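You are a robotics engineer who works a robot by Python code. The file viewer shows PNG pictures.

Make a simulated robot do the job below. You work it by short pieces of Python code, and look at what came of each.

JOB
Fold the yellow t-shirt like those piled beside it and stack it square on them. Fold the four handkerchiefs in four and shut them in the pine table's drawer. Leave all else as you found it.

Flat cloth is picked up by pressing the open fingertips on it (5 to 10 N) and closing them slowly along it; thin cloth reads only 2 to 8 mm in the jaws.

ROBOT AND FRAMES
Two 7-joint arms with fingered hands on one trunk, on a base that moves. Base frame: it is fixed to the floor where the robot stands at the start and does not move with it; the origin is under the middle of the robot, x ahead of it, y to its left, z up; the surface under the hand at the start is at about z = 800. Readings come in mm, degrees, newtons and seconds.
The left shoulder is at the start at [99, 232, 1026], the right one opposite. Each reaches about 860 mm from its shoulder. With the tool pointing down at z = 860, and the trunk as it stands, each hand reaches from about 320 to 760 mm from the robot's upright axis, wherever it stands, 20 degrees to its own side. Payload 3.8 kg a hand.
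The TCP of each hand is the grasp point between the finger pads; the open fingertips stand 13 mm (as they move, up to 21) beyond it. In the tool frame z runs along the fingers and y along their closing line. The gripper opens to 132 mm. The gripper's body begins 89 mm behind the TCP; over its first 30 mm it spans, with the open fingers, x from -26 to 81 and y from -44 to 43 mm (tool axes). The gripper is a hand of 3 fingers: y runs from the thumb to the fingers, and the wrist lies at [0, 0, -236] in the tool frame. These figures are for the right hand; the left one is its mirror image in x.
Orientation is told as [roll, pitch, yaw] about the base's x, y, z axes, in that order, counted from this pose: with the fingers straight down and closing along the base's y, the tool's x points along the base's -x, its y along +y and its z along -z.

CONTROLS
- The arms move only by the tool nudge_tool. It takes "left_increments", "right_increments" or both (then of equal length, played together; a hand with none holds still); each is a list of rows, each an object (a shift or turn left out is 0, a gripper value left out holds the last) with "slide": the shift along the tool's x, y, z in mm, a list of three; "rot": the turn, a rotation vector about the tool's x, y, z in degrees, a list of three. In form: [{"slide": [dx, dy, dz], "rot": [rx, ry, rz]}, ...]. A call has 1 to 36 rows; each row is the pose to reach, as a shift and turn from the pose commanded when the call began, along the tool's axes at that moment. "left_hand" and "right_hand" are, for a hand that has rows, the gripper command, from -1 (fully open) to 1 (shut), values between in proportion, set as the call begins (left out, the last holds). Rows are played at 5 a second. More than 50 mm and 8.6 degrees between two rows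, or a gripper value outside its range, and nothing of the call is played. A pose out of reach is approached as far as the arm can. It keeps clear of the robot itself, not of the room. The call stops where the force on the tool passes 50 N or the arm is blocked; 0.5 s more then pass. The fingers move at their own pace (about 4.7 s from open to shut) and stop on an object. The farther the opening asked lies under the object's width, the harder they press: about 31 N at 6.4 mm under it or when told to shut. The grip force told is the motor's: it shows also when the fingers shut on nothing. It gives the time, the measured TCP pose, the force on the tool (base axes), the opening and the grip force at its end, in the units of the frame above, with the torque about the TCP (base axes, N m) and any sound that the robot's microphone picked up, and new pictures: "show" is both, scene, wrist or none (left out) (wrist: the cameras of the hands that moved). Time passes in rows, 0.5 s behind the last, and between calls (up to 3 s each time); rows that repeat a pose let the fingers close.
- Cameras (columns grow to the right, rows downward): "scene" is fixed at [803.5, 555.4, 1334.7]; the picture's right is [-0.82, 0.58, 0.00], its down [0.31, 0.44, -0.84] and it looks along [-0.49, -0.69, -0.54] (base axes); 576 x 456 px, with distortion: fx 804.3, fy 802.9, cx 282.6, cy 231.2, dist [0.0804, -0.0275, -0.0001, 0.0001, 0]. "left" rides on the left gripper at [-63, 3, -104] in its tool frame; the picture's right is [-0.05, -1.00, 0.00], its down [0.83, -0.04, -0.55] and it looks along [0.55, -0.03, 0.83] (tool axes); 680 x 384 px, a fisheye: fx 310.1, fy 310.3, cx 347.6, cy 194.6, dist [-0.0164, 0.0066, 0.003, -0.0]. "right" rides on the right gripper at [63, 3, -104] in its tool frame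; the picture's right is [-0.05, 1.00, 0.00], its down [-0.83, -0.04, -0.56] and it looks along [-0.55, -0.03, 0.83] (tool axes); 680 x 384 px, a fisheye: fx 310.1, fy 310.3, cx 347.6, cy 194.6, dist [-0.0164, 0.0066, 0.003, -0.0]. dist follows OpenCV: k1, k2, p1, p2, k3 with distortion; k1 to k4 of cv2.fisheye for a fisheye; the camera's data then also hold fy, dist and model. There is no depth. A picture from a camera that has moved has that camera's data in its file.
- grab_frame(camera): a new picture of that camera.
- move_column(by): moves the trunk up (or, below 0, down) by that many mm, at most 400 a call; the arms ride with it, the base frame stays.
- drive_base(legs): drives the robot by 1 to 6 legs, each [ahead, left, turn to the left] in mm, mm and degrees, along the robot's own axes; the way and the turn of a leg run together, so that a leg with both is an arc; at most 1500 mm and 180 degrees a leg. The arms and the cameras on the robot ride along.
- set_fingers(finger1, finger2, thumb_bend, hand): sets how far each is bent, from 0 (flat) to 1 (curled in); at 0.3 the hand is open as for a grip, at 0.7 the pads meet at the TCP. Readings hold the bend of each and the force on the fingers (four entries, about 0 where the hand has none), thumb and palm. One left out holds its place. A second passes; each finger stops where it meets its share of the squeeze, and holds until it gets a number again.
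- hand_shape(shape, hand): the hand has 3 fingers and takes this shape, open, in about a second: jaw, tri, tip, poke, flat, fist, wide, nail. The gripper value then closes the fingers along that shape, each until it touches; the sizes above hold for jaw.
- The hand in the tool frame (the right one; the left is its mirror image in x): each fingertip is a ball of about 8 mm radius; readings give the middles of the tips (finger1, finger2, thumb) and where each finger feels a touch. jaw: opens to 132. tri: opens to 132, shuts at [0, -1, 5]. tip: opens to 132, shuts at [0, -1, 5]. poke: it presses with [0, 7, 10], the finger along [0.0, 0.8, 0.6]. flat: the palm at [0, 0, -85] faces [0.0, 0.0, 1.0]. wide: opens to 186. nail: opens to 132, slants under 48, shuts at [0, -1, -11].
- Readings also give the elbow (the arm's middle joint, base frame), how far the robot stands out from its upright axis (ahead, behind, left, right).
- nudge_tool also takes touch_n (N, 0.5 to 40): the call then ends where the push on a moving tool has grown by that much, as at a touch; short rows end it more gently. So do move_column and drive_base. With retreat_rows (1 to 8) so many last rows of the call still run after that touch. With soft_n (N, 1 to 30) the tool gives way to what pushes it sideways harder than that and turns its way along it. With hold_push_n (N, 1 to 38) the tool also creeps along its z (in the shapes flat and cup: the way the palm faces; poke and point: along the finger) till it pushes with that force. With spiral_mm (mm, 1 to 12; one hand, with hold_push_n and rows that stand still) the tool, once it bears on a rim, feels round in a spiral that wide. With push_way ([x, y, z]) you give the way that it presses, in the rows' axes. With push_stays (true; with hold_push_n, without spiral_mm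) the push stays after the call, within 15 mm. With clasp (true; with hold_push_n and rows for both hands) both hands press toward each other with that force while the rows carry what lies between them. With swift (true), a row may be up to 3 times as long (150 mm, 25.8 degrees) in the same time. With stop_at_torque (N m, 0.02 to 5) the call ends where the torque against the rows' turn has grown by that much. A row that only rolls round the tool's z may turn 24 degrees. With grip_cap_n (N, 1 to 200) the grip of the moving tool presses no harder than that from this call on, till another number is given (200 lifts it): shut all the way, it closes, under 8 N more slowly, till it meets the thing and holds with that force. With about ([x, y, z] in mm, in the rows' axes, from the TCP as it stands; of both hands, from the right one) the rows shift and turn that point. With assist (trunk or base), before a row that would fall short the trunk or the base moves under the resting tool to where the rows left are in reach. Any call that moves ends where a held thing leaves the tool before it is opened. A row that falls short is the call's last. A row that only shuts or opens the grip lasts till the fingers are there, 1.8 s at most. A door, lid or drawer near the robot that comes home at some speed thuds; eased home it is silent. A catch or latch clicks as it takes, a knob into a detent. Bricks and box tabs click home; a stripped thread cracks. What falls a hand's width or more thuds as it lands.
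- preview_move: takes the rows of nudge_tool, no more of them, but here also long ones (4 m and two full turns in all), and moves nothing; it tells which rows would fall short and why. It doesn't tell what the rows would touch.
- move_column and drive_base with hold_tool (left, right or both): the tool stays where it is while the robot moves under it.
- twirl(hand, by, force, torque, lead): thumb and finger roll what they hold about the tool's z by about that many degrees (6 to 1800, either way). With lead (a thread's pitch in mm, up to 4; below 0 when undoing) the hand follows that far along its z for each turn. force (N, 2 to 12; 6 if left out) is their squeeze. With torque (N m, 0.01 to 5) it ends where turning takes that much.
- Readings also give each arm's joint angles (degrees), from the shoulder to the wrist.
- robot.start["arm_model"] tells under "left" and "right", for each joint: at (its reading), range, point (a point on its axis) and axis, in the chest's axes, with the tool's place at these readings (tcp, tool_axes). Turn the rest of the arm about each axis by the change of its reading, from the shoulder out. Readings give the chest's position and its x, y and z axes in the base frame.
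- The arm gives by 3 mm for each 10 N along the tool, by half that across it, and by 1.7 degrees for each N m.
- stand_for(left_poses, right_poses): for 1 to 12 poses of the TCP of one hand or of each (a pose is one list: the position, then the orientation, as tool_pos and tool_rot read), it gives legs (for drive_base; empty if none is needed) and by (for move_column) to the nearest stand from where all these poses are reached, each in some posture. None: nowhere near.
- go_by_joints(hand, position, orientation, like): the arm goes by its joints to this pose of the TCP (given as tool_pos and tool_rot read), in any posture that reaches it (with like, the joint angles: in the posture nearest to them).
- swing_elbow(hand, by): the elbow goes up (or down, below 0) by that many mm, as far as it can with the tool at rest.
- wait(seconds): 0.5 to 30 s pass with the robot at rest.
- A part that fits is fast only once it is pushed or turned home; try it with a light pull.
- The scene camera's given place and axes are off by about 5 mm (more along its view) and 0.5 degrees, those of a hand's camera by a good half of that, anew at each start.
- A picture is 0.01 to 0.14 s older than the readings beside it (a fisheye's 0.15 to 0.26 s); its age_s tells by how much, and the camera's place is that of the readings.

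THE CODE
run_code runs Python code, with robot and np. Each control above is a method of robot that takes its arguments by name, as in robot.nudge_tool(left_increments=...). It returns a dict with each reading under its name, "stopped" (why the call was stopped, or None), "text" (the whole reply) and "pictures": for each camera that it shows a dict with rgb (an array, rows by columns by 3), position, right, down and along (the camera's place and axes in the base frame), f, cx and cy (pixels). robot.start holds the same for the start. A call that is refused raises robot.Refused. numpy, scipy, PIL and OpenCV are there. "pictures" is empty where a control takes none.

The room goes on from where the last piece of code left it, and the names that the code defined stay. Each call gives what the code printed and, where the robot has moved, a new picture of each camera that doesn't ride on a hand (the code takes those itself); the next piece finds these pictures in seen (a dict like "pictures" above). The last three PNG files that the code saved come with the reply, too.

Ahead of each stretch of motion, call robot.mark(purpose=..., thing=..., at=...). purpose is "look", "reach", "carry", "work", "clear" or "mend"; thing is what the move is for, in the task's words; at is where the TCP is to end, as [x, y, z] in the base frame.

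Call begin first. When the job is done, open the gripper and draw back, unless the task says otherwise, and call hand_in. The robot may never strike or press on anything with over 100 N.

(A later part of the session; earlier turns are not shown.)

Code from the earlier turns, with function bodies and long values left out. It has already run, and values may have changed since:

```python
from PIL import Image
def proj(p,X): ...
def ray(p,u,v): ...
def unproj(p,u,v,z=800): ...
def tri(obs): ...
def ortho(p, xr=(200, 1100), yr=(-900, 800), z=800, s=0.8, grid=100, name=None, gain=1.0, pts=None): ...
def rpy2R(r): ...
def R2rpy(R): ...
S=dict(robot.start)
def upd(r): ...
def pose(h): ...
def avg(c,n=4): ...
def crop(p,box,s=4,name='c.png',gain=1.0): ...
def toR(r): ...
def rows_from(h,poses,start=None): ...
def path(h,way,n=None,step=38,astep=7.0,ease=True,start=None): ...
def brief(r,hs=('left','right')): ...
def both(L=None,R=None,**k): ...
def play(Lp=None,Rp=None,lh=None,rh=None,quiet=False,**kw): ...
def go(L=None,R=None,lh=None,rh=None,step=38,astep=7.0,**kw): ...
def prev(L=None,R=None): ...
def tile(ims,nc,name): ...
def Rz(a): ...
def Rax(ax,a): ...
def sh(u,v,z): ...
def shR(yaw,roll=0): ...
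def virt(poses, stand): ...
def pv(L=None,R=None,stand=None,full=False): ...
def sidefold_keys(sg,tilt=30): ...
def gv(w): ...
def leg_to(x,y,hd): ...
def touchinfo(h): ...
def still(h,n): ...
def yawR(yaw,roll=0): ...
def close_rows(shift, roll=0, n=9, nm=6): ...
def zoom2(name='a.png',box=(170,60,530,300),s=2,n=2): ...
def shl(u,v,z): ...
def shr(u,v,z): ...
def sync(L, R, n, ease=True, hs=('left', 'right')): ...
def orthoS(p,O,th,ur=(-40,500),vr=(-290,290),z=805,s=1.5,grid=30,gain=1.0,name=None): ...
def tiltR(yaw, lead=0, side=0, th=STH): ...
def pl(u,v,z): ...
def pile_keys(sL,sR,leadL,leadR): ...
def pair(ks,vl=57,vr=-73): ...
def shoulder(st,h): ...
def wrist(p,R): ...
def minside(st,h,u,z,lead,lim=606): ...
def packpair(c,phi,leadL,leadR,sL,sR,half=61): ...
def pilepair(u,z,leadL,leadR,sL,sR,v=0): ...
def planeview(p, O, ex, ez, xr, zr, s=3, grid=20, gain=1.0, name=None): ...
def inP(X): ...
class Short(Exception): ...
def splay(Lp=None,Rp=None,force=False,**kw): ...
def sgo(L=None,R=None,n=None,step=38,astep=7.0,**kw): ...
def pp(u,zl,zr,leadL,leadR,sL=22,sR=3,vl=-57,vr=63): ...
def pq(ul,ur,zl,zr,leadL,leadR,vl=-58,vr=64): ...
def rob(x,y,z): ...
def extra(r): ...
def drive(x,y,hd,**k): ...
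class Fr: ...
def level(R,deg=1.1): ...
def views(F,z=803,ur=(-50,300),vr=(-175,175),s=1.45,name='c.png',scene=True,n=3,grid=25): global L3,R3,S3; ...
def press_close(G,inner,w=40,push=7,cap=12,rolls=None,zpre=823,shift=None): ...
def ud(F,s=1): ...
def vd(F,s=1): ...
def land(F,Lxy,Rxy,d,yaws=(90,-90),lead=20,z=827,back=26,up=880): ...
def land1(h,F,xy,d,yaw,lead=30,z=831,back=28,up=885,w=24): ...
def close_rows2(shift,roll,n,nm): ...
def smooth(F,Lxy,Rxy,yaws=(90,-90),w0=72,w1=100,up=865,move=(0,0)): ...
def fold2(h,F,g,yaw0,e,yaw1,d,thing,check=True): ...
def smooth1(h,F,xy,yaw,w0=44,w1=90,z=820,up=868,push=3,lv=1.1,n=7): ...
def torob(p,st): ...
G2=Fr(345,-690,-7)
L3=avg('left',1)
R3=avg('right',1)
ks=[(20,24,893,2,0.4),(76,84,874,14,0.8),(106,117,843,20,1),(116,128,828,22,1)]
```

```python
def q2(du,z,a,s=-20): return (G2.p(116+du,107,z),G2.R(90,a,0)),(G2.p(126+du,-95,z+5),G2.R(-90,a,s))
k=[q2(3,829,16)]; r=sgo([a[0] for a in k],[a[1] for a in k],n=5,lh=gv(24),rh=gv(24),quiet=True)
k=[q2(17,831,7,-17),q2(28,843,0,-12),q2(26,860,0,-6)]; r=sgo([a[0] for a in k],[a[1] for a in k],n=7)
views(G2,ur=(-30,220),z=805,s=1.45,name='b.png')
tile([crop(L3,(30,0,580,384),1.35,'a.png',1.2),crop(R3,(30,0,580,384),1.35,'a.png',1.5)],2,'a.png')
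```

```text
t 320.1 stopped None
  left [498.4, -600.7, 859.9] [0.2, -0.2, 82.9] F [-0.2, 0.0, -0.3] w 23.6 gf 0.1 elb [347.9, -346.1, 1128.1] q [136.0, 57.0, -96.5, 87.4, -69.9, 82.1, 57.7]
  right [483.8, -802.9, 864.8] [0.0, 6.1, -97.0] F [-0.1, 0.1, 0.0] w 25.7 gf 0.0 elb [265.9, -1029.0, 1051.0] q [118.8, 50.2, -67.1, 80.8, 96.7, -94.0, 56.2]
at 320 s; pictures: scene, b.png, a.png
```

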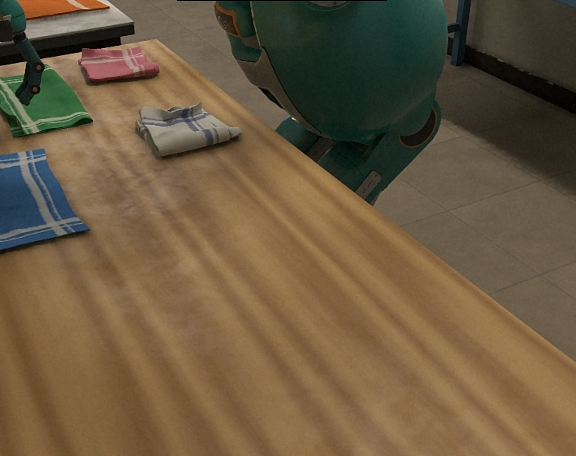

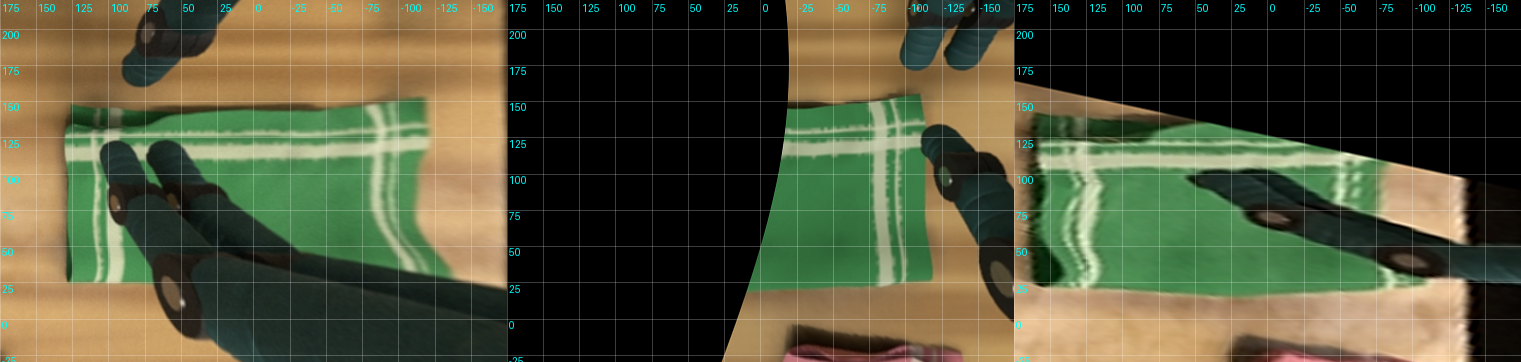

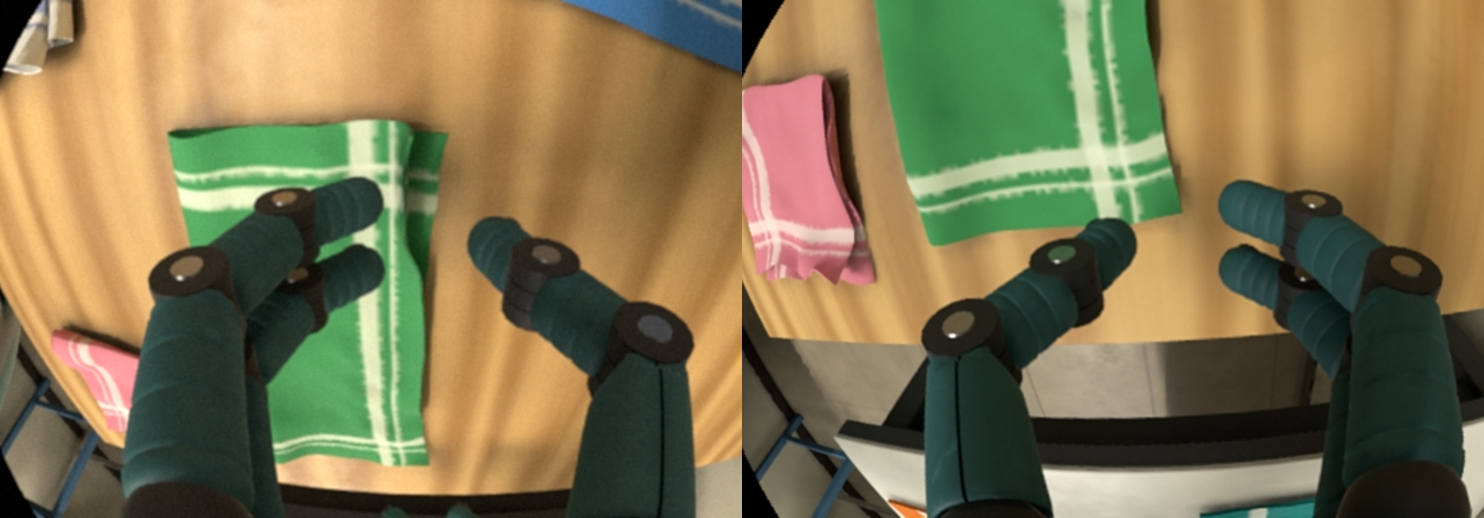

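```python
import inspect
print({k:S[k] for k in S if k not in ('text','pictures')})
views(G2,803,(-40,220),(-200,200),3,'v.png',True)
```

```text
{'stopped': None, 'time': 320.1, 'left_tool_pos': [498.4, -600.7, 859.9], 'left_tool_rot': [0.2, -0.2, 82.9], 'left_ft_force': [-0.2, 0.0, -0.3], 'left_moment': [0.02, -0.03, -0.01], 'left_grip_width': 23.6, 'left_finger_force': 0.1, 'left_shape': 'jaw', 'left_bend': [0.63, 0.63, 0.63], 'left_finger forces': [0.0, 0.0, 0.0, 0.0, 0.1, 0.0], 'left_fingertips': [[-11.6, 20.4, 5.5], [11.3, 20.3, 4.6], [-0.3, -22.1, 4.4]], 'left_joint angles': [136.0, 57.0, -96.5, 87.4, -69.9, 82.1, 57.7], 'left_elbow': [347.9, -346.1, 1128.1], 'right_tool_pos': [483.8, -802.9, 864.8], 'right_tool_rot': [0.0, 6.1, -97.0], 'right_ft_force': [-0.1, 0.1, 0.0], 'right_moment': [-0.02, -0.01, 0.02], 'right_grip_width': 25.7, 'right_finger_force': 0.0, 'right_shape': 'jaw', 'right_bend': [0.63, 0.63, 0.62], 'right_finger forces': [0.0, 0.0, 0.0, 0.0, 0.0, 0.0], 'right_fingertips': [[11.7, 20.6, 4.1], [-12.4, 20.3, 4.5], [-0.1, -22.0, 3.4]], 'right_joint angles': [118.8, 50.2, -67.1, 80.8, 96.7, -94.0, 56.2], 'right_elbow': [265.9, -1029.0, 1051.0], 'trunk travel left (down, up)': [-315.0, 167.0], 'robot x, y, heading': [-84.2, -636.0, -8.7], 'stands out': [650.0, 290.0, 430.0, 410.0], 'chest position': [-32.0, -642.9, 1015.6], 'chest axes': [[0.8418, -0.131, -0.5237], [0.1538, 0.9881, 0.0], [0.5174, -0.0806, 0.8519]], 'arm_model': {'left': {'at': [148.23, 86.33, -99.02, 93.26, -67.2, 97.74, -53.69], 'range': [[-66.0, 170.0], [-23.0, 147.0], [-147.0, 147.0], [2.0, 144.0], [-164.0, 164.0], [-115.0, 115.0], [-172.0, 172.0]], 'point': [[20.0, 173.9, 0.0], [30.7, 231.8, 36.1], [48.9, 309.4, 90.7], [109.5, 474.7, 235.1], [173.9, 441.4, 303.6], [296.9, 322.4, 411.6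], [326.0, 322.7, 364.9]], 'axis': [[0.0, -0.9553, -0.2955], [-0.8502, -0.1556, 0.503], [-0.1875, -0.8033, -0.5653], [0.7626, 0.2438, -0.5992], [-0.6075, 0.5883, -0.5337], [0.5005, 0.8053, 0.3179], [-0.5294, -0.0059, 0.8484]], 'slides': [False, False, False, False, False, False, False], 'tcp': [422.0, 323.8, 211.1], 'tool_axes': [[-0.8484, 0.0008, -0.5294], [-0.0024, 1.0, 0.0055], [0.5294, 0.0059, -0.8484]]}, 'right': {'at': [154.16, 75.41, -91.73, 99.47, 121.75, -100.25, -33.03], 'range': [[-66.0, 170.0], [-23.0, 147.0], [-147.0, 147.0], [2.0, 144.0], [-164.0, 164.0], [-115.0, 115.0], [-172.0, 172.0]], 'point': [[20.0, -173.9, 0.0], [28.9, -231.5, 37.0], [51.1, -296.5, 105.1], [114.6, -426.7, 280.6], [157.0, -364.2, 345.7], [228.7, -197.1, 434.6], [257.8, -196.6, 387.9]], 'axis': [[0.0, -0.9553, 0.2955], [0.9, -0.1288, -0.4163], [0.2295, -0.6721, 0.704], [-0.8884, 0.1508, 0.4336], [0.3544, 0.8257, 0.439], [0.7156, -0.5417, 0.4411], [0.5293, 0.0084, -0.8484]], 'slides': [False, False, False, False, False, False, False], 'tcp': [353.8, -195.1, 234.0], 'tool_axes': [[-0.8484, -0.0041, -0.5293], [-0.0079, 1.0, 0.0049], [0.5293, 0.0084, -0.8484]]}}, "left joints allow a turn about the tool's z of": [230.0, -120.0], "right joints allow a turn about the tool's z of": [120.0, -220.0], 'left_mean force': [0.17, -0.14, -0.38], 'left_touch': [[-14.4, 27.8, 15.1], None, None], 'right_mean force': [0.32, 0.66, -0.13], 'right_touch': [None, None, [2.8, -64.7, 13.2]], 'right hand out of reach, approached as far as the arm can': 'row 6 (row 6: the arm would meet the other arm; short by 3.0 mm and 3.0 degrees)', 'stops so far': 1, 'stopped in leg 1': "the robot was blocked (the scanner: something stands in the base's way); the commanded pose is now the measured one"}
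at 320 s; pictures: none, as the robot has not moved
```

View /tmp/v.png

```text
The path /tmp/v.png does not exist. Please provide a valid path.
```

```python
import os
print(os.getcwd())
views(G2,803,(-40,220),(-200,200),1.6,'c.png',True)
```

```text
/workdir/runs/start0
at 320 s; pictures: c.png
```

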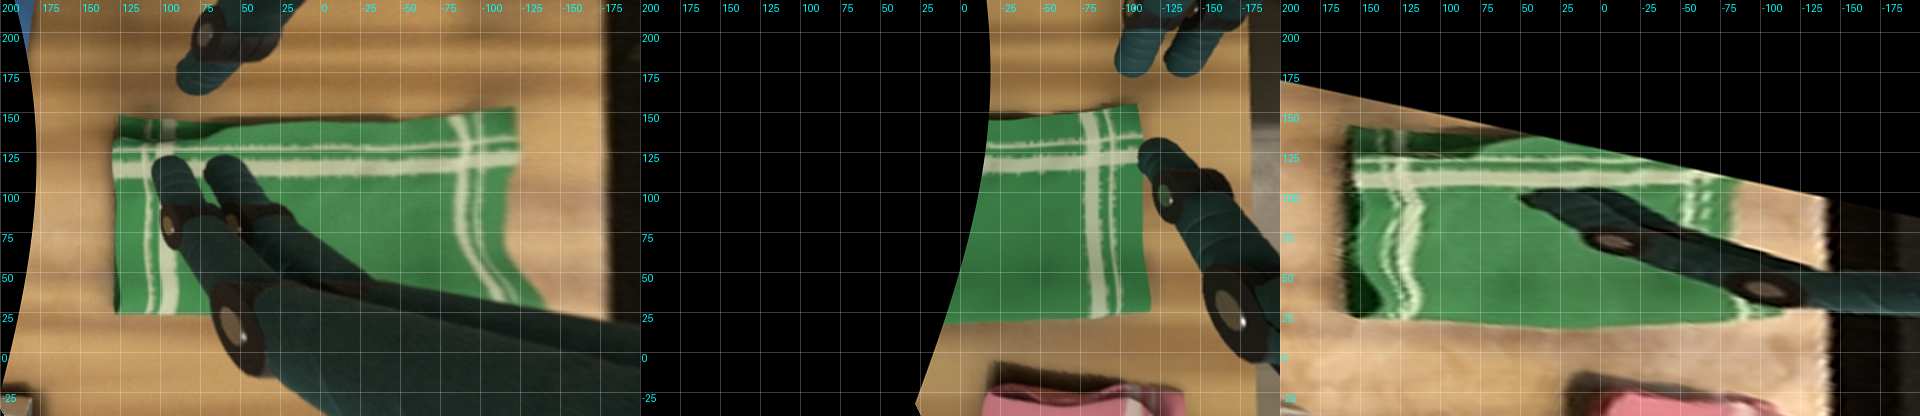

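```python
robot.mark(purpose='work',thing='green handkerchief: smooth the first fold',at=[float(x) for x in G2.p(85,88,816)])
smooth(G2,(85,88),(85,-72),(90,-90),w0=72,w1=100,move=(6,0))
print(S['left_tool_pos'],S['right_tool_pos'])
robot.mark(purpose='reach',thing='green handkerchief: left end',at=[float(x) for x in G2.p(85,115,860)])
L=[(G2.p(91,88,850),G2.R(90)),(G2.p(85,105,880),G2.R(60)),(G2.p(85,118,875),G2.R(0))]
R=[(G2.p(91,-72,852),G2.R(-90)),(G2.p(70,-150,900),G2.R(-80)),(G2.p(20,-290,940),G2.R(-60))]
try:
    print(pv(L,R))
except Exception as e: print(e)
```

```text
t 324.8 stopped None
  left [446.6, -614.3, 814.5] [0.3, 0.1, 82.9] F [1.2, -0.3, 3.2] w 100.8 gf 0.1 elb [349.9, -340.0, 1117.0] q [134.0, 57.8, -97.9, 100.3, -73.7, 75.5, 68.7]
  right [425.7, -771.6, 815.6] [0.4, -0.1, -97.0] F [-1.0, 0.5, 4.4] w 101.7 gf 0.1 elb [268.9, -1026.1, 1036.1] q [117.0, 48.9, -71.5, 95.9, 92.6, -92.7, 71.2]
[446.6, -614.3, 814.5] [425.7, -771.6, 815.6]
None every row is in reach
every row is in reach
at 325 s; pictures: scene
```

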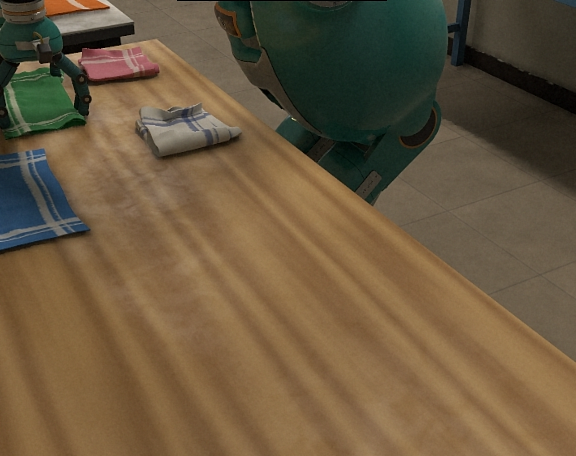

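```python
L=[(G2.p(91,88,850),G2.R(90)),(G2.p(85,105,880),G2.R(55)),(G2.p(82,118,872),G2.R(0))]
R=[(G2.p(91,-72,852),G2.R(-90)),(G2.p(70,-170,905),G2.R(-75)),(G2.p(20,-340,940),G2.R(-45))]
r=sgo([L[0]],[R[0]],n=2,quiet=True)
r=sgo(L[1:],R[1:],n=13,lh=gv(40),rh=gv(40))
views(G2,803,(-40,220),(-200,200),1.6,'c.png',True)
```

```text
t 329.1 stopped None
  left [440.5, -583.6, 872.3] [0.0, 0.0, -6.9] F [0.0, 0.2, -0.1] w 41.2 gf 0.1 elb [337.0, -302.9, 1121.0] q [132.7, 64.6, -87.3, 103.4, -73.1, 85.9, -21.8]
  right [323.1, -1030.1, 939.5] [0.0, -0.1, -52.0] F [0.2, 0.8, 0.0] w 40.6 gf 0.1 elb [78.0, -1181.0, 1093.9] q [112.1, 94.3, -56.5, 109.6, 108.2, -104.1, -0.8]
at 329 s; pictures: scene, c.png
```

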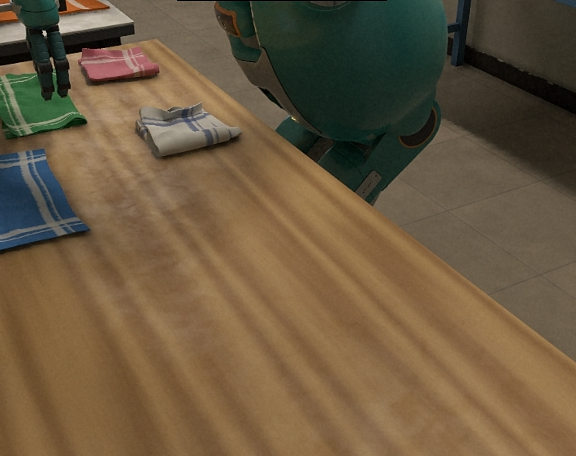

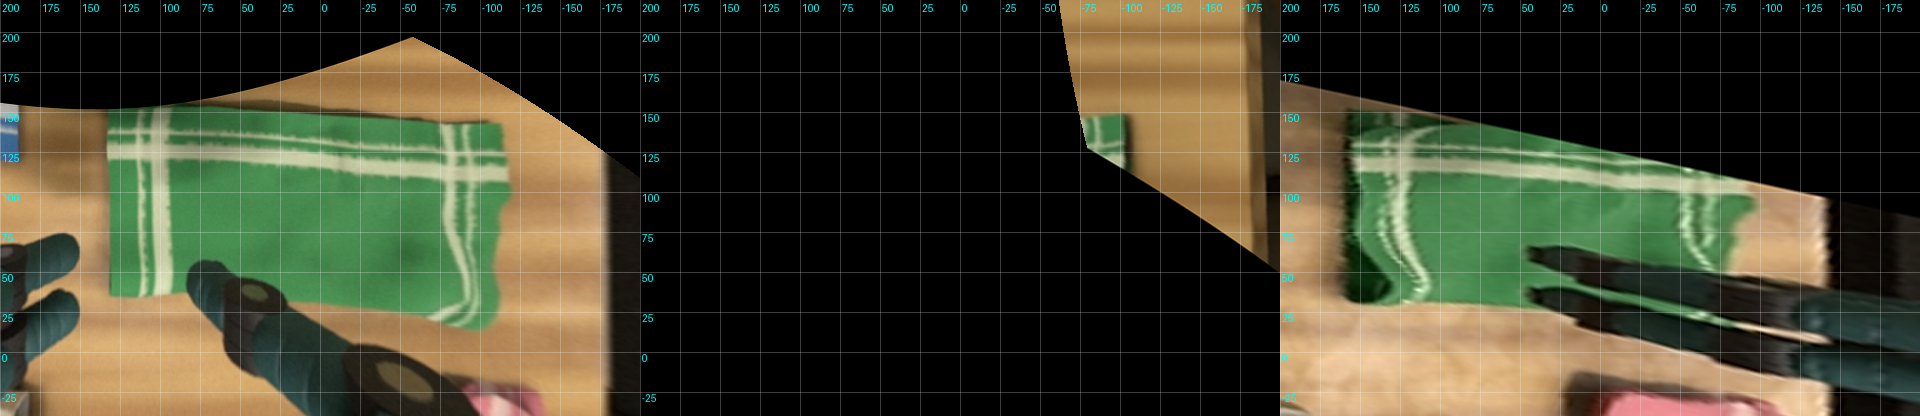

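```python
r=fold2('left',G2,(95,132),0,(81,-112),-6,-1,'green handkerchief')
views(G2,803,(-40,220),(-200,200),1.6,'c.png',True)
Image.fromarray(L3['rgb'].astype(np.uint8)).save('l.png')
```

```text
pressed left [453.8, -585.1, 814.5] [-1.4, 0.1, 8.1] [-0.23, 0.1, -0.06] [0.1, 0.7, 0.0, 0.0, 0.0, 0.0]
t 334.3 stopped None
  left [452.2, -600.3, 814.8] [-0.2, -0.1, -6.8] F [-0.6, -0.1, 6.0] w 0.6 gf 12.4 elb [350.9, -320.0, 1091.2] q [126.8, 60.3, -88.6, 101.1, -78.6, 80.8, -21.0]
t 337.3 stopped None
  left [423.5, -734.3, 870.1] [25.1, 2.0, -11.1] F [-0.3, 0.7, -0.5] w 0.0 gf 12.4 elb [331.2, -549.1, 1124.0] q [141.7, 20.7, -96.8, 66.0, -71.2, 103.9, -22.4]
at 338 s; pictures: scene, c.png, l.png
```

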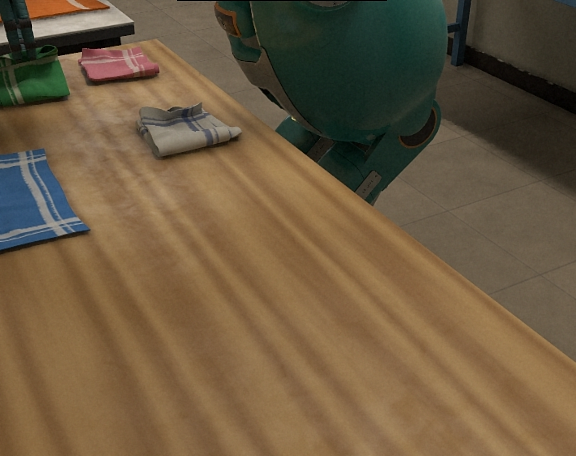

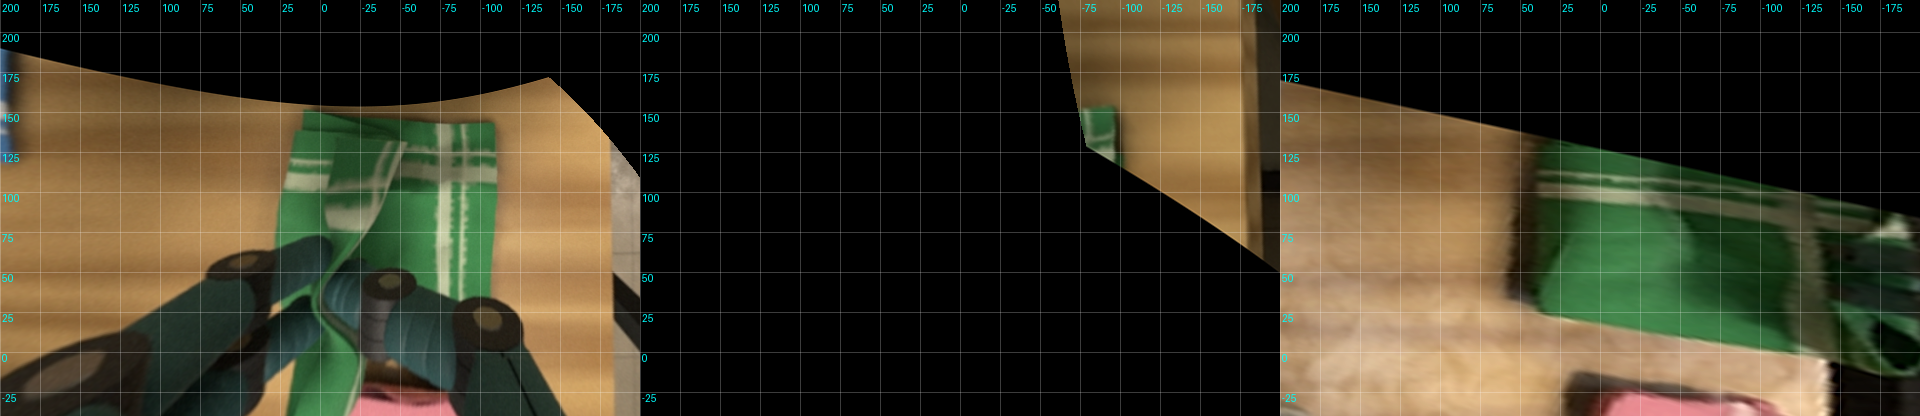

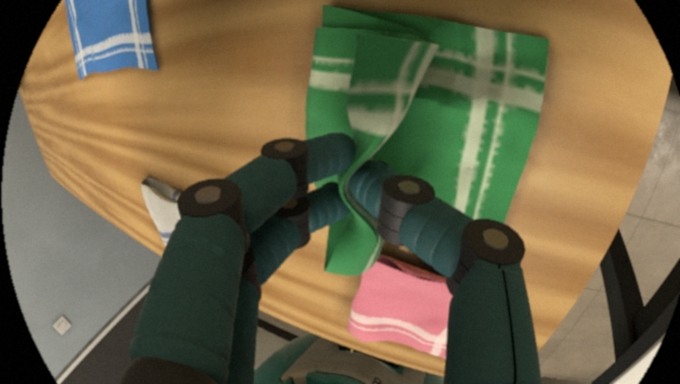

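```python
land1('left',G2,(82,-108+35),-1,-5)
views(G2,803,(-40,220),(-200,200),1.6,'c.png',True)
Image.fromarray(L3['rgb'].astype(np.uint8)).save('l.png')
```

```text
t 342.3 stopped None
  left [413.8, -800.5, 884.2] [0.1, -0.3, -12.2] F [0.1, 0.2, -0.1] w 24.5 gf 0.1 elb [342.0, -509.8, 1133.0] q [141.2, 28.1, -89.9, 73.0, -67.6, 85.4, -20.5]
at 342 s; pictures: scene, c.png, l.png
```

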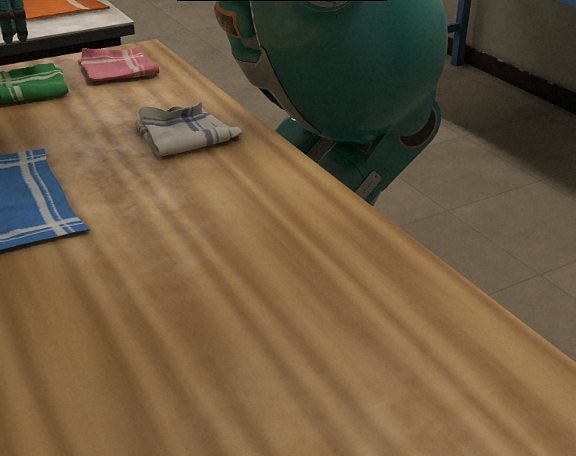

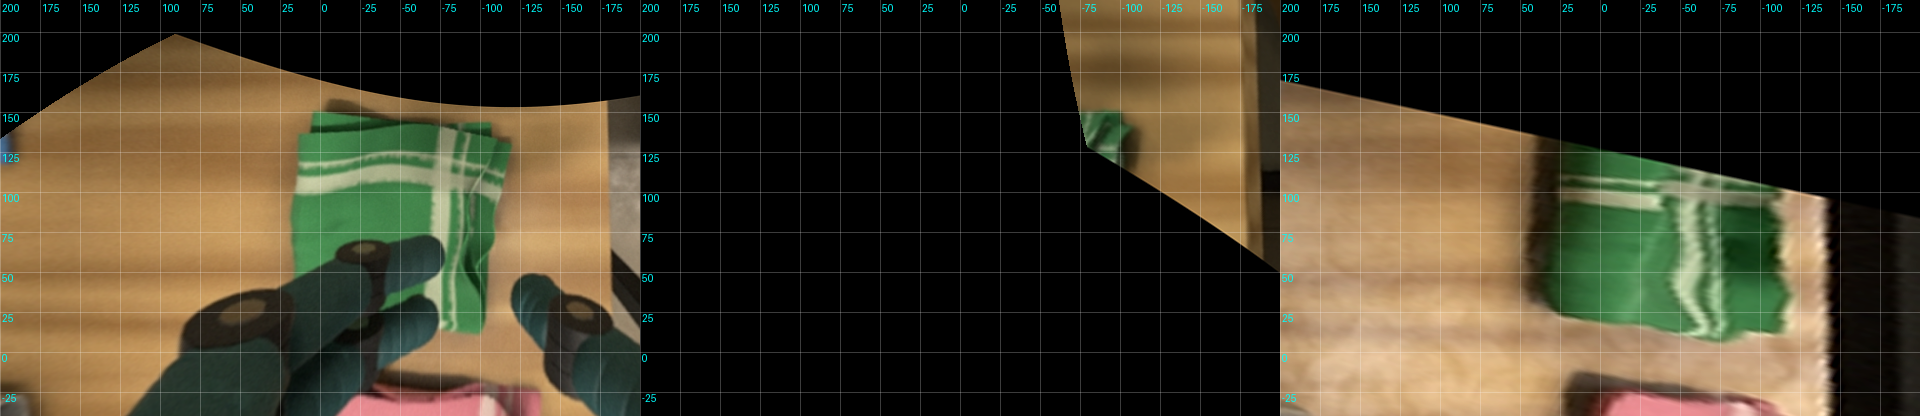

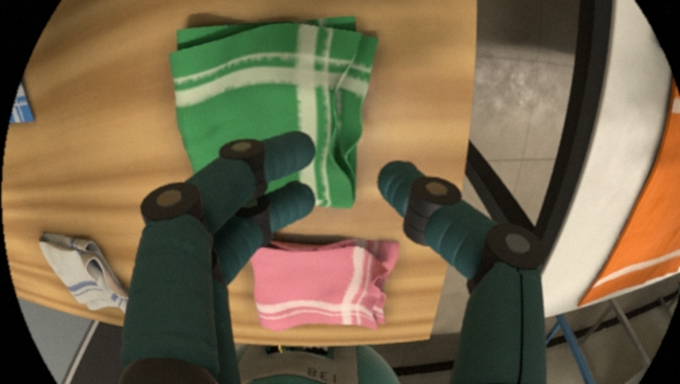

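```python
robot.mark(purpose='work',thing='green handkerchief: smooth flat',at=[float(x) for x in G2.p(82,-50,818)])
smooth1('left',G2,(82,-50),-5,w0=40,w1=90,z=821,up=880)
views(G2,803,(-40,220),(-200,200),1.6,'c.png',True)
Image.fromarray(L3['rgb'].astype(np.uint8)).save('l.png')
```

```text
t 347.9 stopped None
  left [420.4, -748.7, 815.7] [1.2, -0.1, -11.8] F [0.2, 0.9, 2.9] w 88.7 gf 0.1 elb [359.9, -466.1, 1108.9] q [135.6, 35.2, -94.6, 84.8, -72.3, 78.2, -17.9]
at 349 s; pictures: scene, c.png, l.png
```

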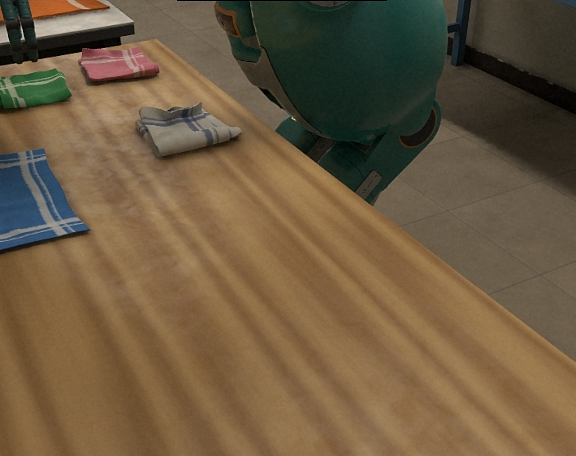

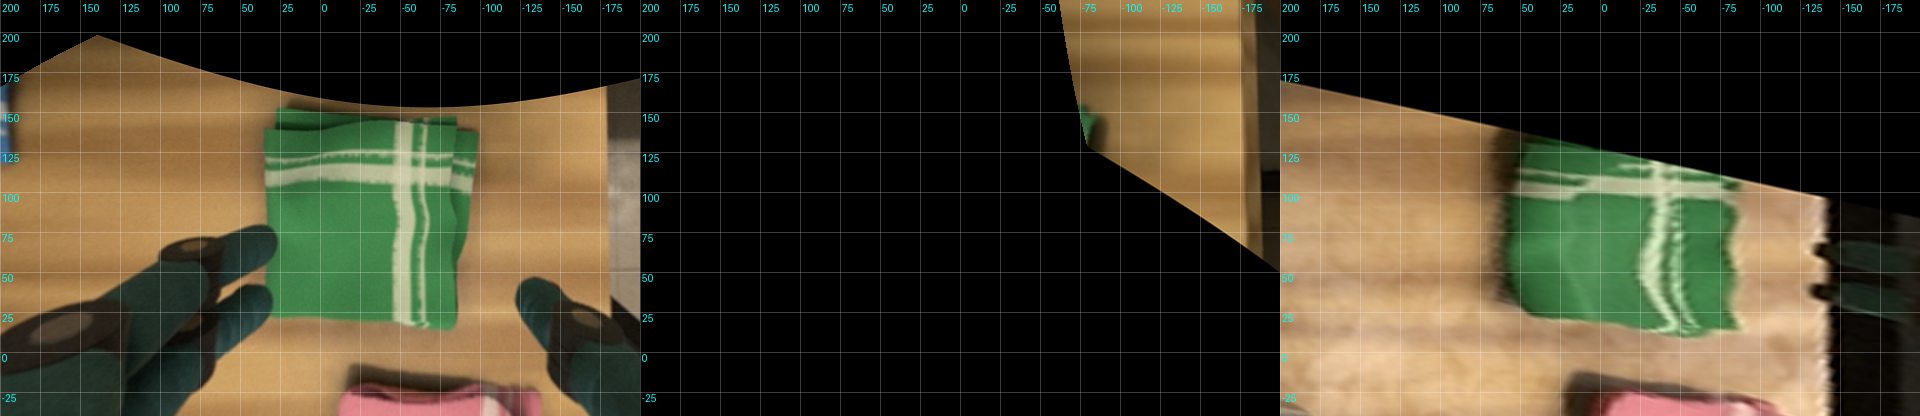

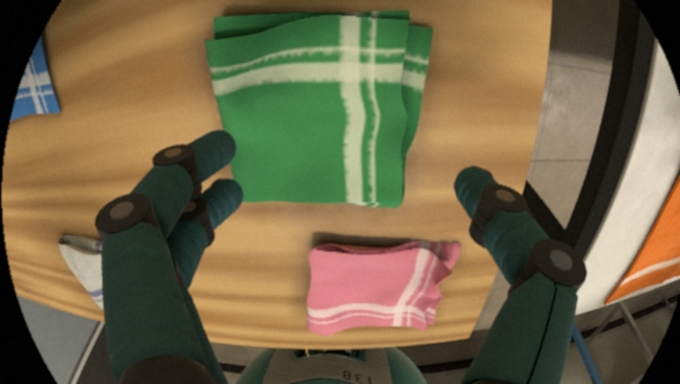

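```python
FB=Fr(506,-390,-8.6)
st=FB.p(-575,0,0); print(st)
L=[(FB.p(-20,60,890),FB.R(40)),(FB.p(14,102,872),FB.R(90))]
R=[(FB.p(-60,-220,920),FB.R(-65)),(FB.p(14,-102,872),FB.R(-90))]
robot.mark(purpose='reach',thing='blue handkerchief: near corners',at=[float(x) for x in FB.p(14,102,872)])
r=drive(st[0],st[1],-8.6)
print(S['robot x, y, heading'],S['stopped'],S['left_tool_pos'],S['right_tool_pos'])
pv(L,R)
views(FB,803,(-60,300),(-200,200),1.5,'c.png',True)
```

```text
[ -62.5349191  -304.01717752    0.        ]
t 352.3 stopped None
  left [440.5, -423.8, 879.5] [0.7, -0.1, -12.1] F [0.1, 0.1, -0.1] w 89.6 gf 0.0 elb [371.1, -137.0, 1136.9] q [140.1, 36.6, -90.9, 82.6, -68.3, 84.5, -20.1]
  right [344.6, -703.2, 940.3] [-0.1, -0.2, -52.0] F [0.1, 0.1, 0.3] w 40.6 gf 0.1 elb [101.1, -855.0, 1094.0] q [112.2, 94.2, -56.5, 109.5, 108.2, -104.3, -0.5]
['robot x, y, heading: [-64.4, -313.8, -8.5]', 'stands out: [600.0, 290.0, 310.0, 580.0]', 'stops so far: 1']
[-64.4, -313.8, -8.5] None [440.5, -423.8, 879.5] [344.6, -703.2, 940.3]
None every row is in reach
at 352 s; pictures: scene, c.png
```

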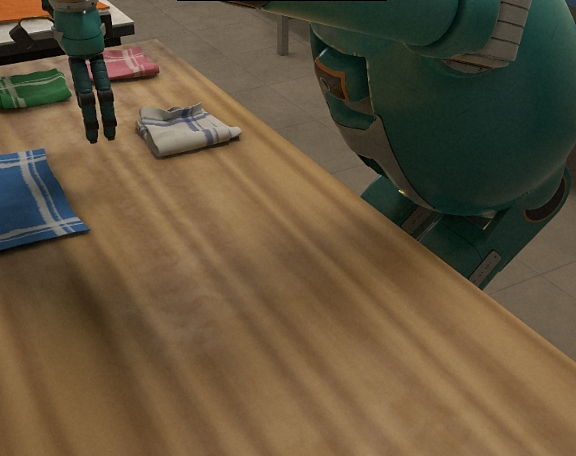

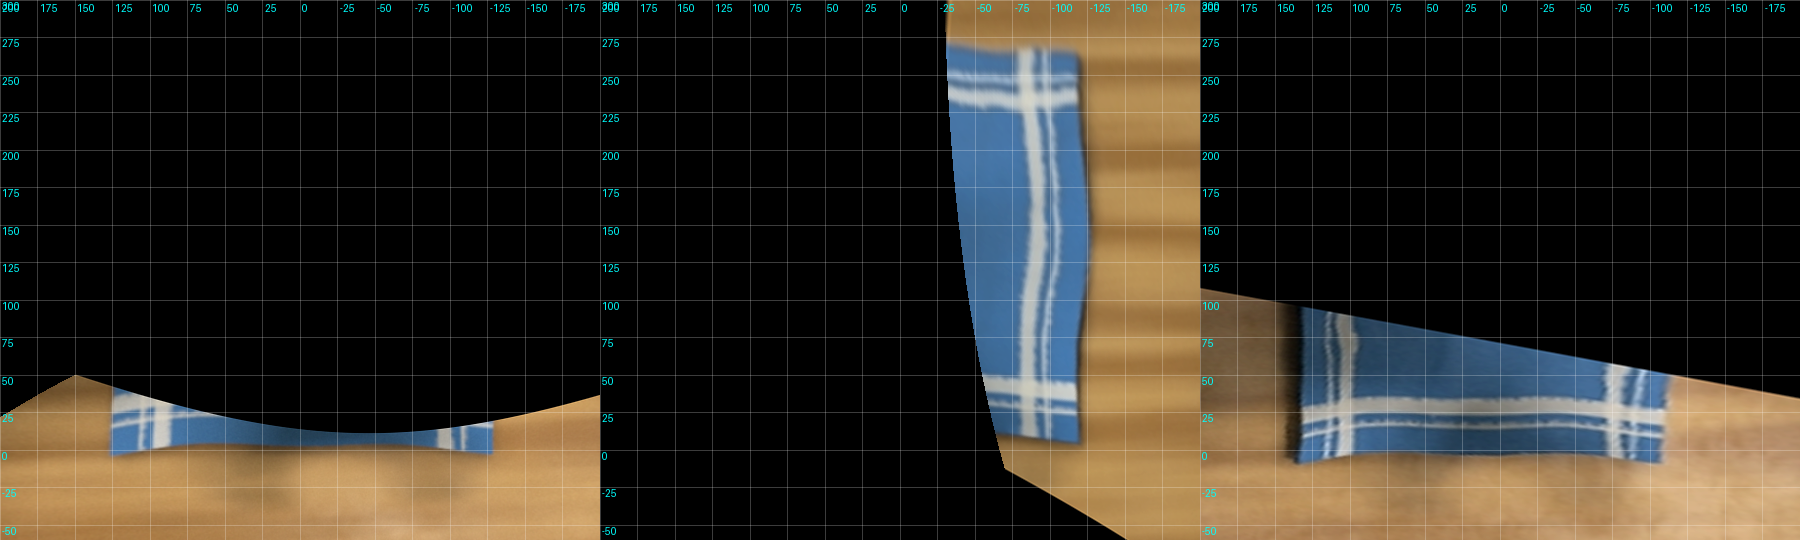

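```python
L=[(FB.p(-20,50,885),FB.R(45)),(FB.p(13,103,862),FB.R(90))]
R=[(FB.p(-50,-215,910),FB.R(-68)),(FB.p(19,-95,864),FB.R(-90))]
r=sgo(L,R,n=13,lh=gv(40),rh=gv(40))
views(FB,803,(-60,300),(-200,200),1.5,'c.png',False)
```

```text
Traceback (most recent call last):
  File "code99", line 3, in <module>
    r=sgo(L,R,n=13,lh=gv(40),rh=gv(40))
  File "code48", line 19, in sgo
    return splay(Lp,Rp,**kw)
  File "code48", line 11, in splay
    r=play(Lp,Rp,**kw)
  File "code4", line 53, in play
    r=upd(robot.nudge_tool(**a,**kw))
          ~~~~~~~~~~~~~~~~^^^^^^^^^^
Refused: row 6 steps farther than a row can; nothing moved
at 352 s; pictures: scene
```

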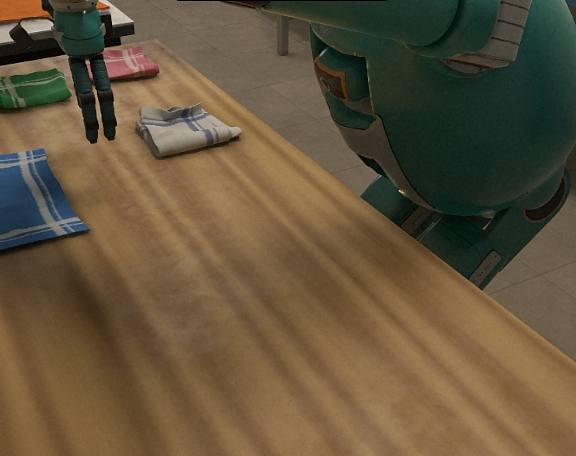

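```python
r=sgo(L,R,n=16,lh=gv(40),rh=gv(40))
views(FB,803,(-60,300),(-200,200),1.5,'c.png',False)
```

```text
t 355.9 stopped None
  left [534.2, -290.8, 862.0] [-0.1, 0.2, 81.2] F [0.1, 0.2, -0.5] w 39.7 gf 0.1 elb [367.9, -45.0, 1141.1] q [139.4, 52.8, -102.4, 81.5, -65.6, 79.2, 52.4]
  right [510.4, -487.2, 863.5] [-0.1, 0.2, -98.6] F [0.3, 0.1, 0.0] w 40.6 gf 0.0 elb [293.9, -689.0, 1050.8] q [119.5, 47.1, -67.3, 77.3, 92.8, -99.1, 57.1]
at 356 s; pictures: scene, c.png
```

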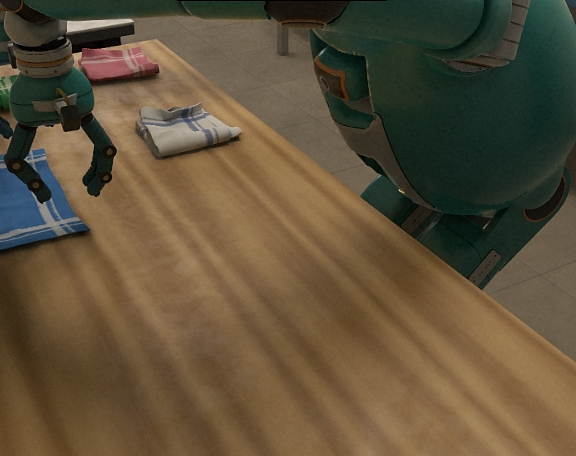

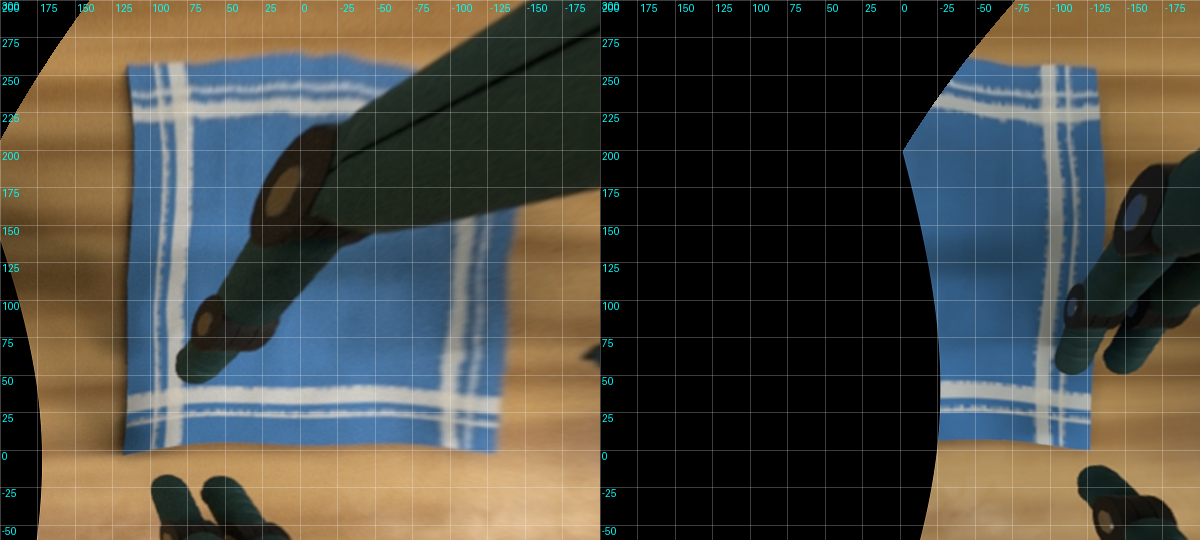

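```python
robot.mark(purpose='work',thing='blue handkerchief: fold in half',at=[float(x) for x in FB.p(-26,94,827)])
press_close({'left':(FB.p(15,94,0),level(FB.R(90),0.0)),'right':(FB.p(17,-102,0),level(FB.R(-90),2.0))},{'left':ud(FB,1),'right':ud(FB,1)})
ks=[(24,850,0),(-25,888,-6),(-95,912,-8),(-162,920,0)]
L=[(FB.p(u,94,z),FB.R(90,a)) for u,z,a in ks]; R=[(FB.p(u+2,-102,z+1.5),FB.R(-90,a)) for u,z,a in ks]
r=sgo(L,R,n=13)
views(FB,803,(-220,140),(-200,200),1.5,'c.png',True)
```

```text
pressed left [534.7, -298.8, 814.4] [0.0, 1.9, 9.2] [0.05, 0.06, -0.01] [4.5, 1.1, 0.0, 0.0, 3.4, 0.0]
 pressed right [507.2, -493.9, 816.4] [-0.5, -0.7, 6.2] [-0.04, 0.2, 0.05] [0.0, 0.1, 0.0, 0.0, 6.0, 0.0]
t 360.5 stopped None
  left [551.3, -302.6, 816.3] [-0.4, -0.3, 81.6] F [1.4, 0.5, 8.8] w 0.0 gf 0.1 elb [379.0, -67.1, 1117.0] q [135.5, 48.1, -104.6, 76.3, -67.0, 75.1, 51.2]
  right [523.0, -495.7, 817.2] [2.2, 0.0, -98.6] F [-1.1, 0.0, 7.3] w 0.0 gf 0.1 elb [293.0, -694.0, 1031.1] q [116.1, 47.3, -70.2, 77.7, 89.0, -93.0, 56.2]
t 363.7 stopped None
  left [360.0, -272.0, 916.6] [0.3, 0.0, 81.5] F [0.1, -0.2, -0.2] w 0.0 gf 11.4 elb [323.0, 21.7, 1191.0] q [151.2, 66.5, -97.1, 119.6, -61.5, 80.0, 78.9]
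  right [333.2, -468.0, 917.6] [-0.1, 0.0, -98.7] F [0.1, 0.2, 0.3] w 0.0 gf 12.1 elb [254.2, -748.1, 1086.0] q [122.7, 60.7, -60.5, 118.2, 107.9, -101.5, 88.3]
at 364 s; pictures: scene, c.png
```

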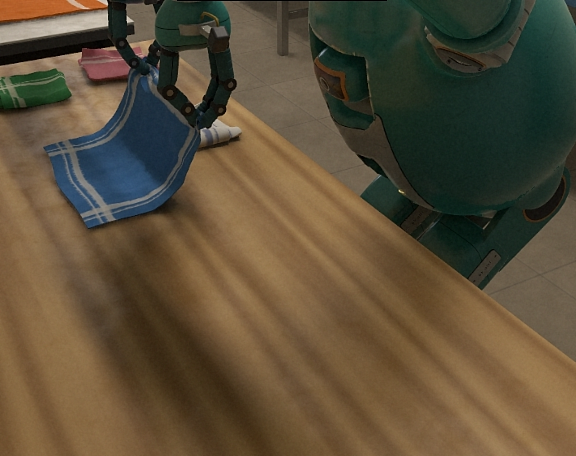

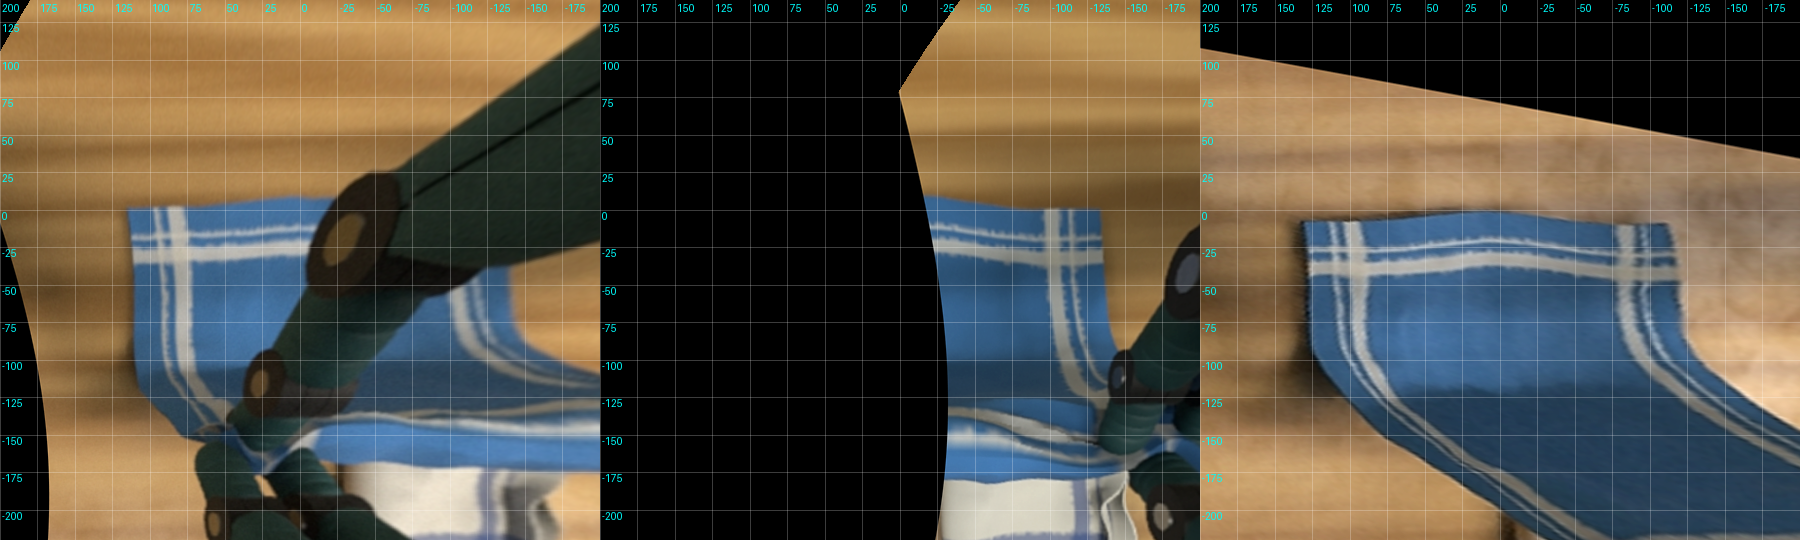

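```python
ks=[(-122,908,7),(-78,880,14)]
L=[(FB.p(u,92,z),FB.R(90,a)) for u,z,a in ks]; R=[(FB.p(u,-106,z+1.5),FB.R(-90,a)) for u,z,a in ks]
r=sgo(L,R,n=6,quiet=True)
land(FB,(-29,91.5),(-30,-107),1,up=868)
views(FB,803,(-220,140),(-200,200),1.5,'c.png',True)
```

```text
t 370.3 stopped None
  left [516.8, -299.4, 868.5] [0.0, -0.1, 81.5] F [-0.1, 0.3, -0.4] w 26.4 gf 0.0 elb [366.0, -45.0, 1145.9] q [140.6, 53.1, -101.4, 84.9, -65.8, 79.9, 56.1]
  right [485.8, -495.7, 870.0] [0.3, 0.2, -98.8] F [0.2, 0.1, 0.2] w 24.8 gf 0.1 elb [279.0, -711.0, 1079.9] q [124.7, 53.3, -75.7, 85.6, 99.6, -93.9, 60.6]
at 370 s; pictures: scene, c.png
```

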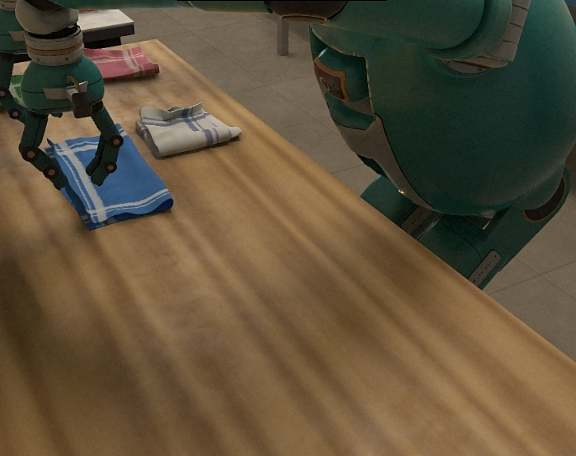

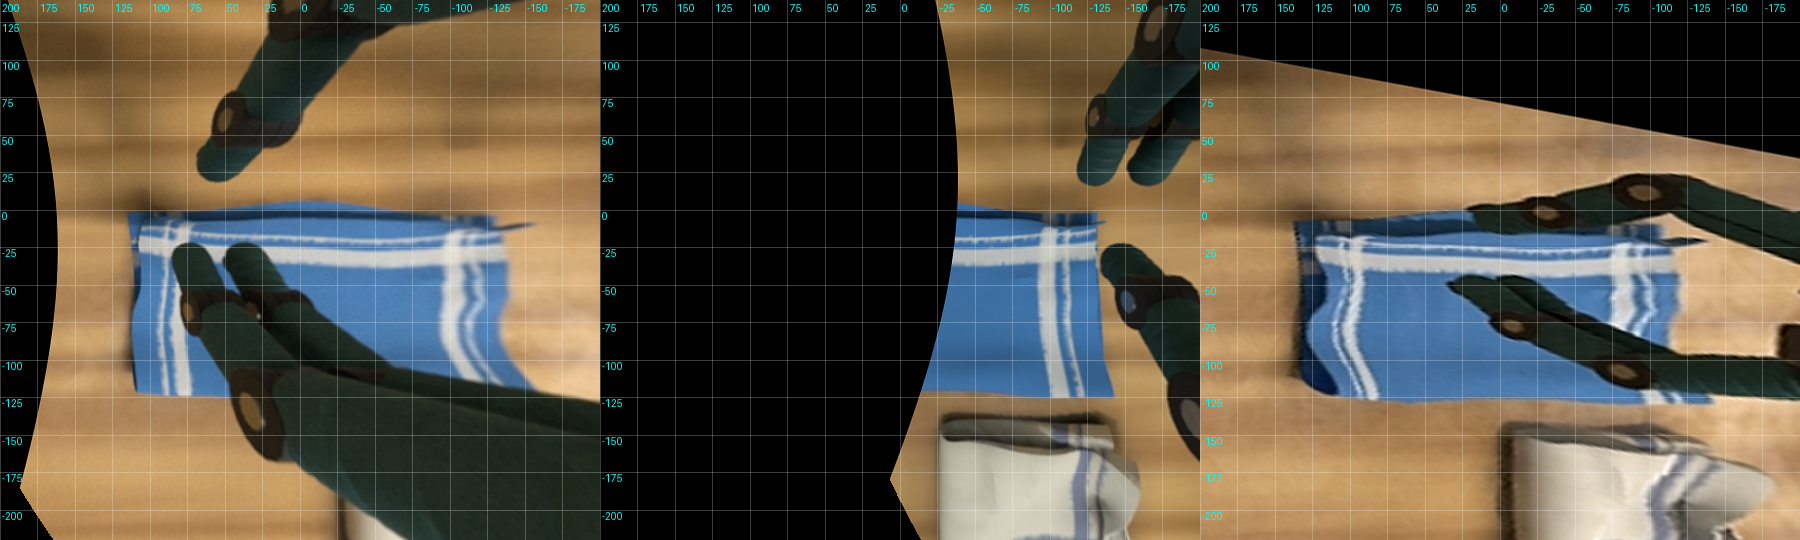

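```python
robot.mark(purpose='work',thing='blue handkerchief: smooth the first fold',at=[float(x) for x in FB.p(-60,78,816)])
smooth(FB,(-60,78),(-58,-94),(90,-90),w0=72,w1=100,move=(7,0))
robot.mark(purpose='reach',thing='blue handkerchief: left end',at=[float(x) for x in FB.p(-58,101,870)])
L=[(FB.p(-53,78,850),FB.R(90)),(FB.p(-56,92,880),FB.R(50)),(FB.p(-58,101,872),FB.R(0))]
R=[(FB.p(-51,-94,852),FB.R(-90)),(FB.p(-80,-200,910),FB.R(-70)),(FB.p(-150,-370,940),FB.R(-40))]
r=sgo([L[0]],[R[0]],n=2,quiet=True)
r=sgo(L[1:],R[1:],n=15,lh=gv(40),rh=gv(70))
views(FB,803,(-220,140),(-200,200),1.5,'c.png',True)
```

```text
t 375.0 stopped None
  left [466.0, -305.1, 815.1] [0.7, -0.1, 81.5] F [1.0, 0.3, 3.3] w 101.4 gf 0.0 elb [370.0, -35.0, 1131.0] q [137.5, 54.2, -102.4, 97.9, -70.4, 73.0, 66.8]
  right [441.5, -474.9, 816.7] [0.5, -0.1, -98.5] F [-0.7, 0.3, 4.8] w 85.9 gf 3.5 elb [275.1, -723.9, 1054.0] q [119.2, 54.5, -76.1, 98.9, 95.5, -89.1, 70.8]
STOPPED stopped in row 2 (right hand): the held thing left the tool; the commanded pose is now the measured one
t 379.5 stopped None
  left [464.2, -281.7, 872.3] [0.1, -0.1, -8.8] F [0.1, 0.2, -0.2] w 40.9 gf 0.2 elb [362.1, -2.1, 1130.1] q [135.6, 60.4, -90.6, 100.2, -71.7, 84.1, -23.4]
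  right [302.8, -733.3, 939.9] [-0.1, -0.2, -48.7] F [0.2, 0.2, 0.1] w 69.4 gf 0.0 elb [44.0, -865.9, 1107.0] q [114.4, 104.8, -61.1, 115.1, 111.5, -101.3, -8.7]
at 379 s; pictures: scene, c.png
```

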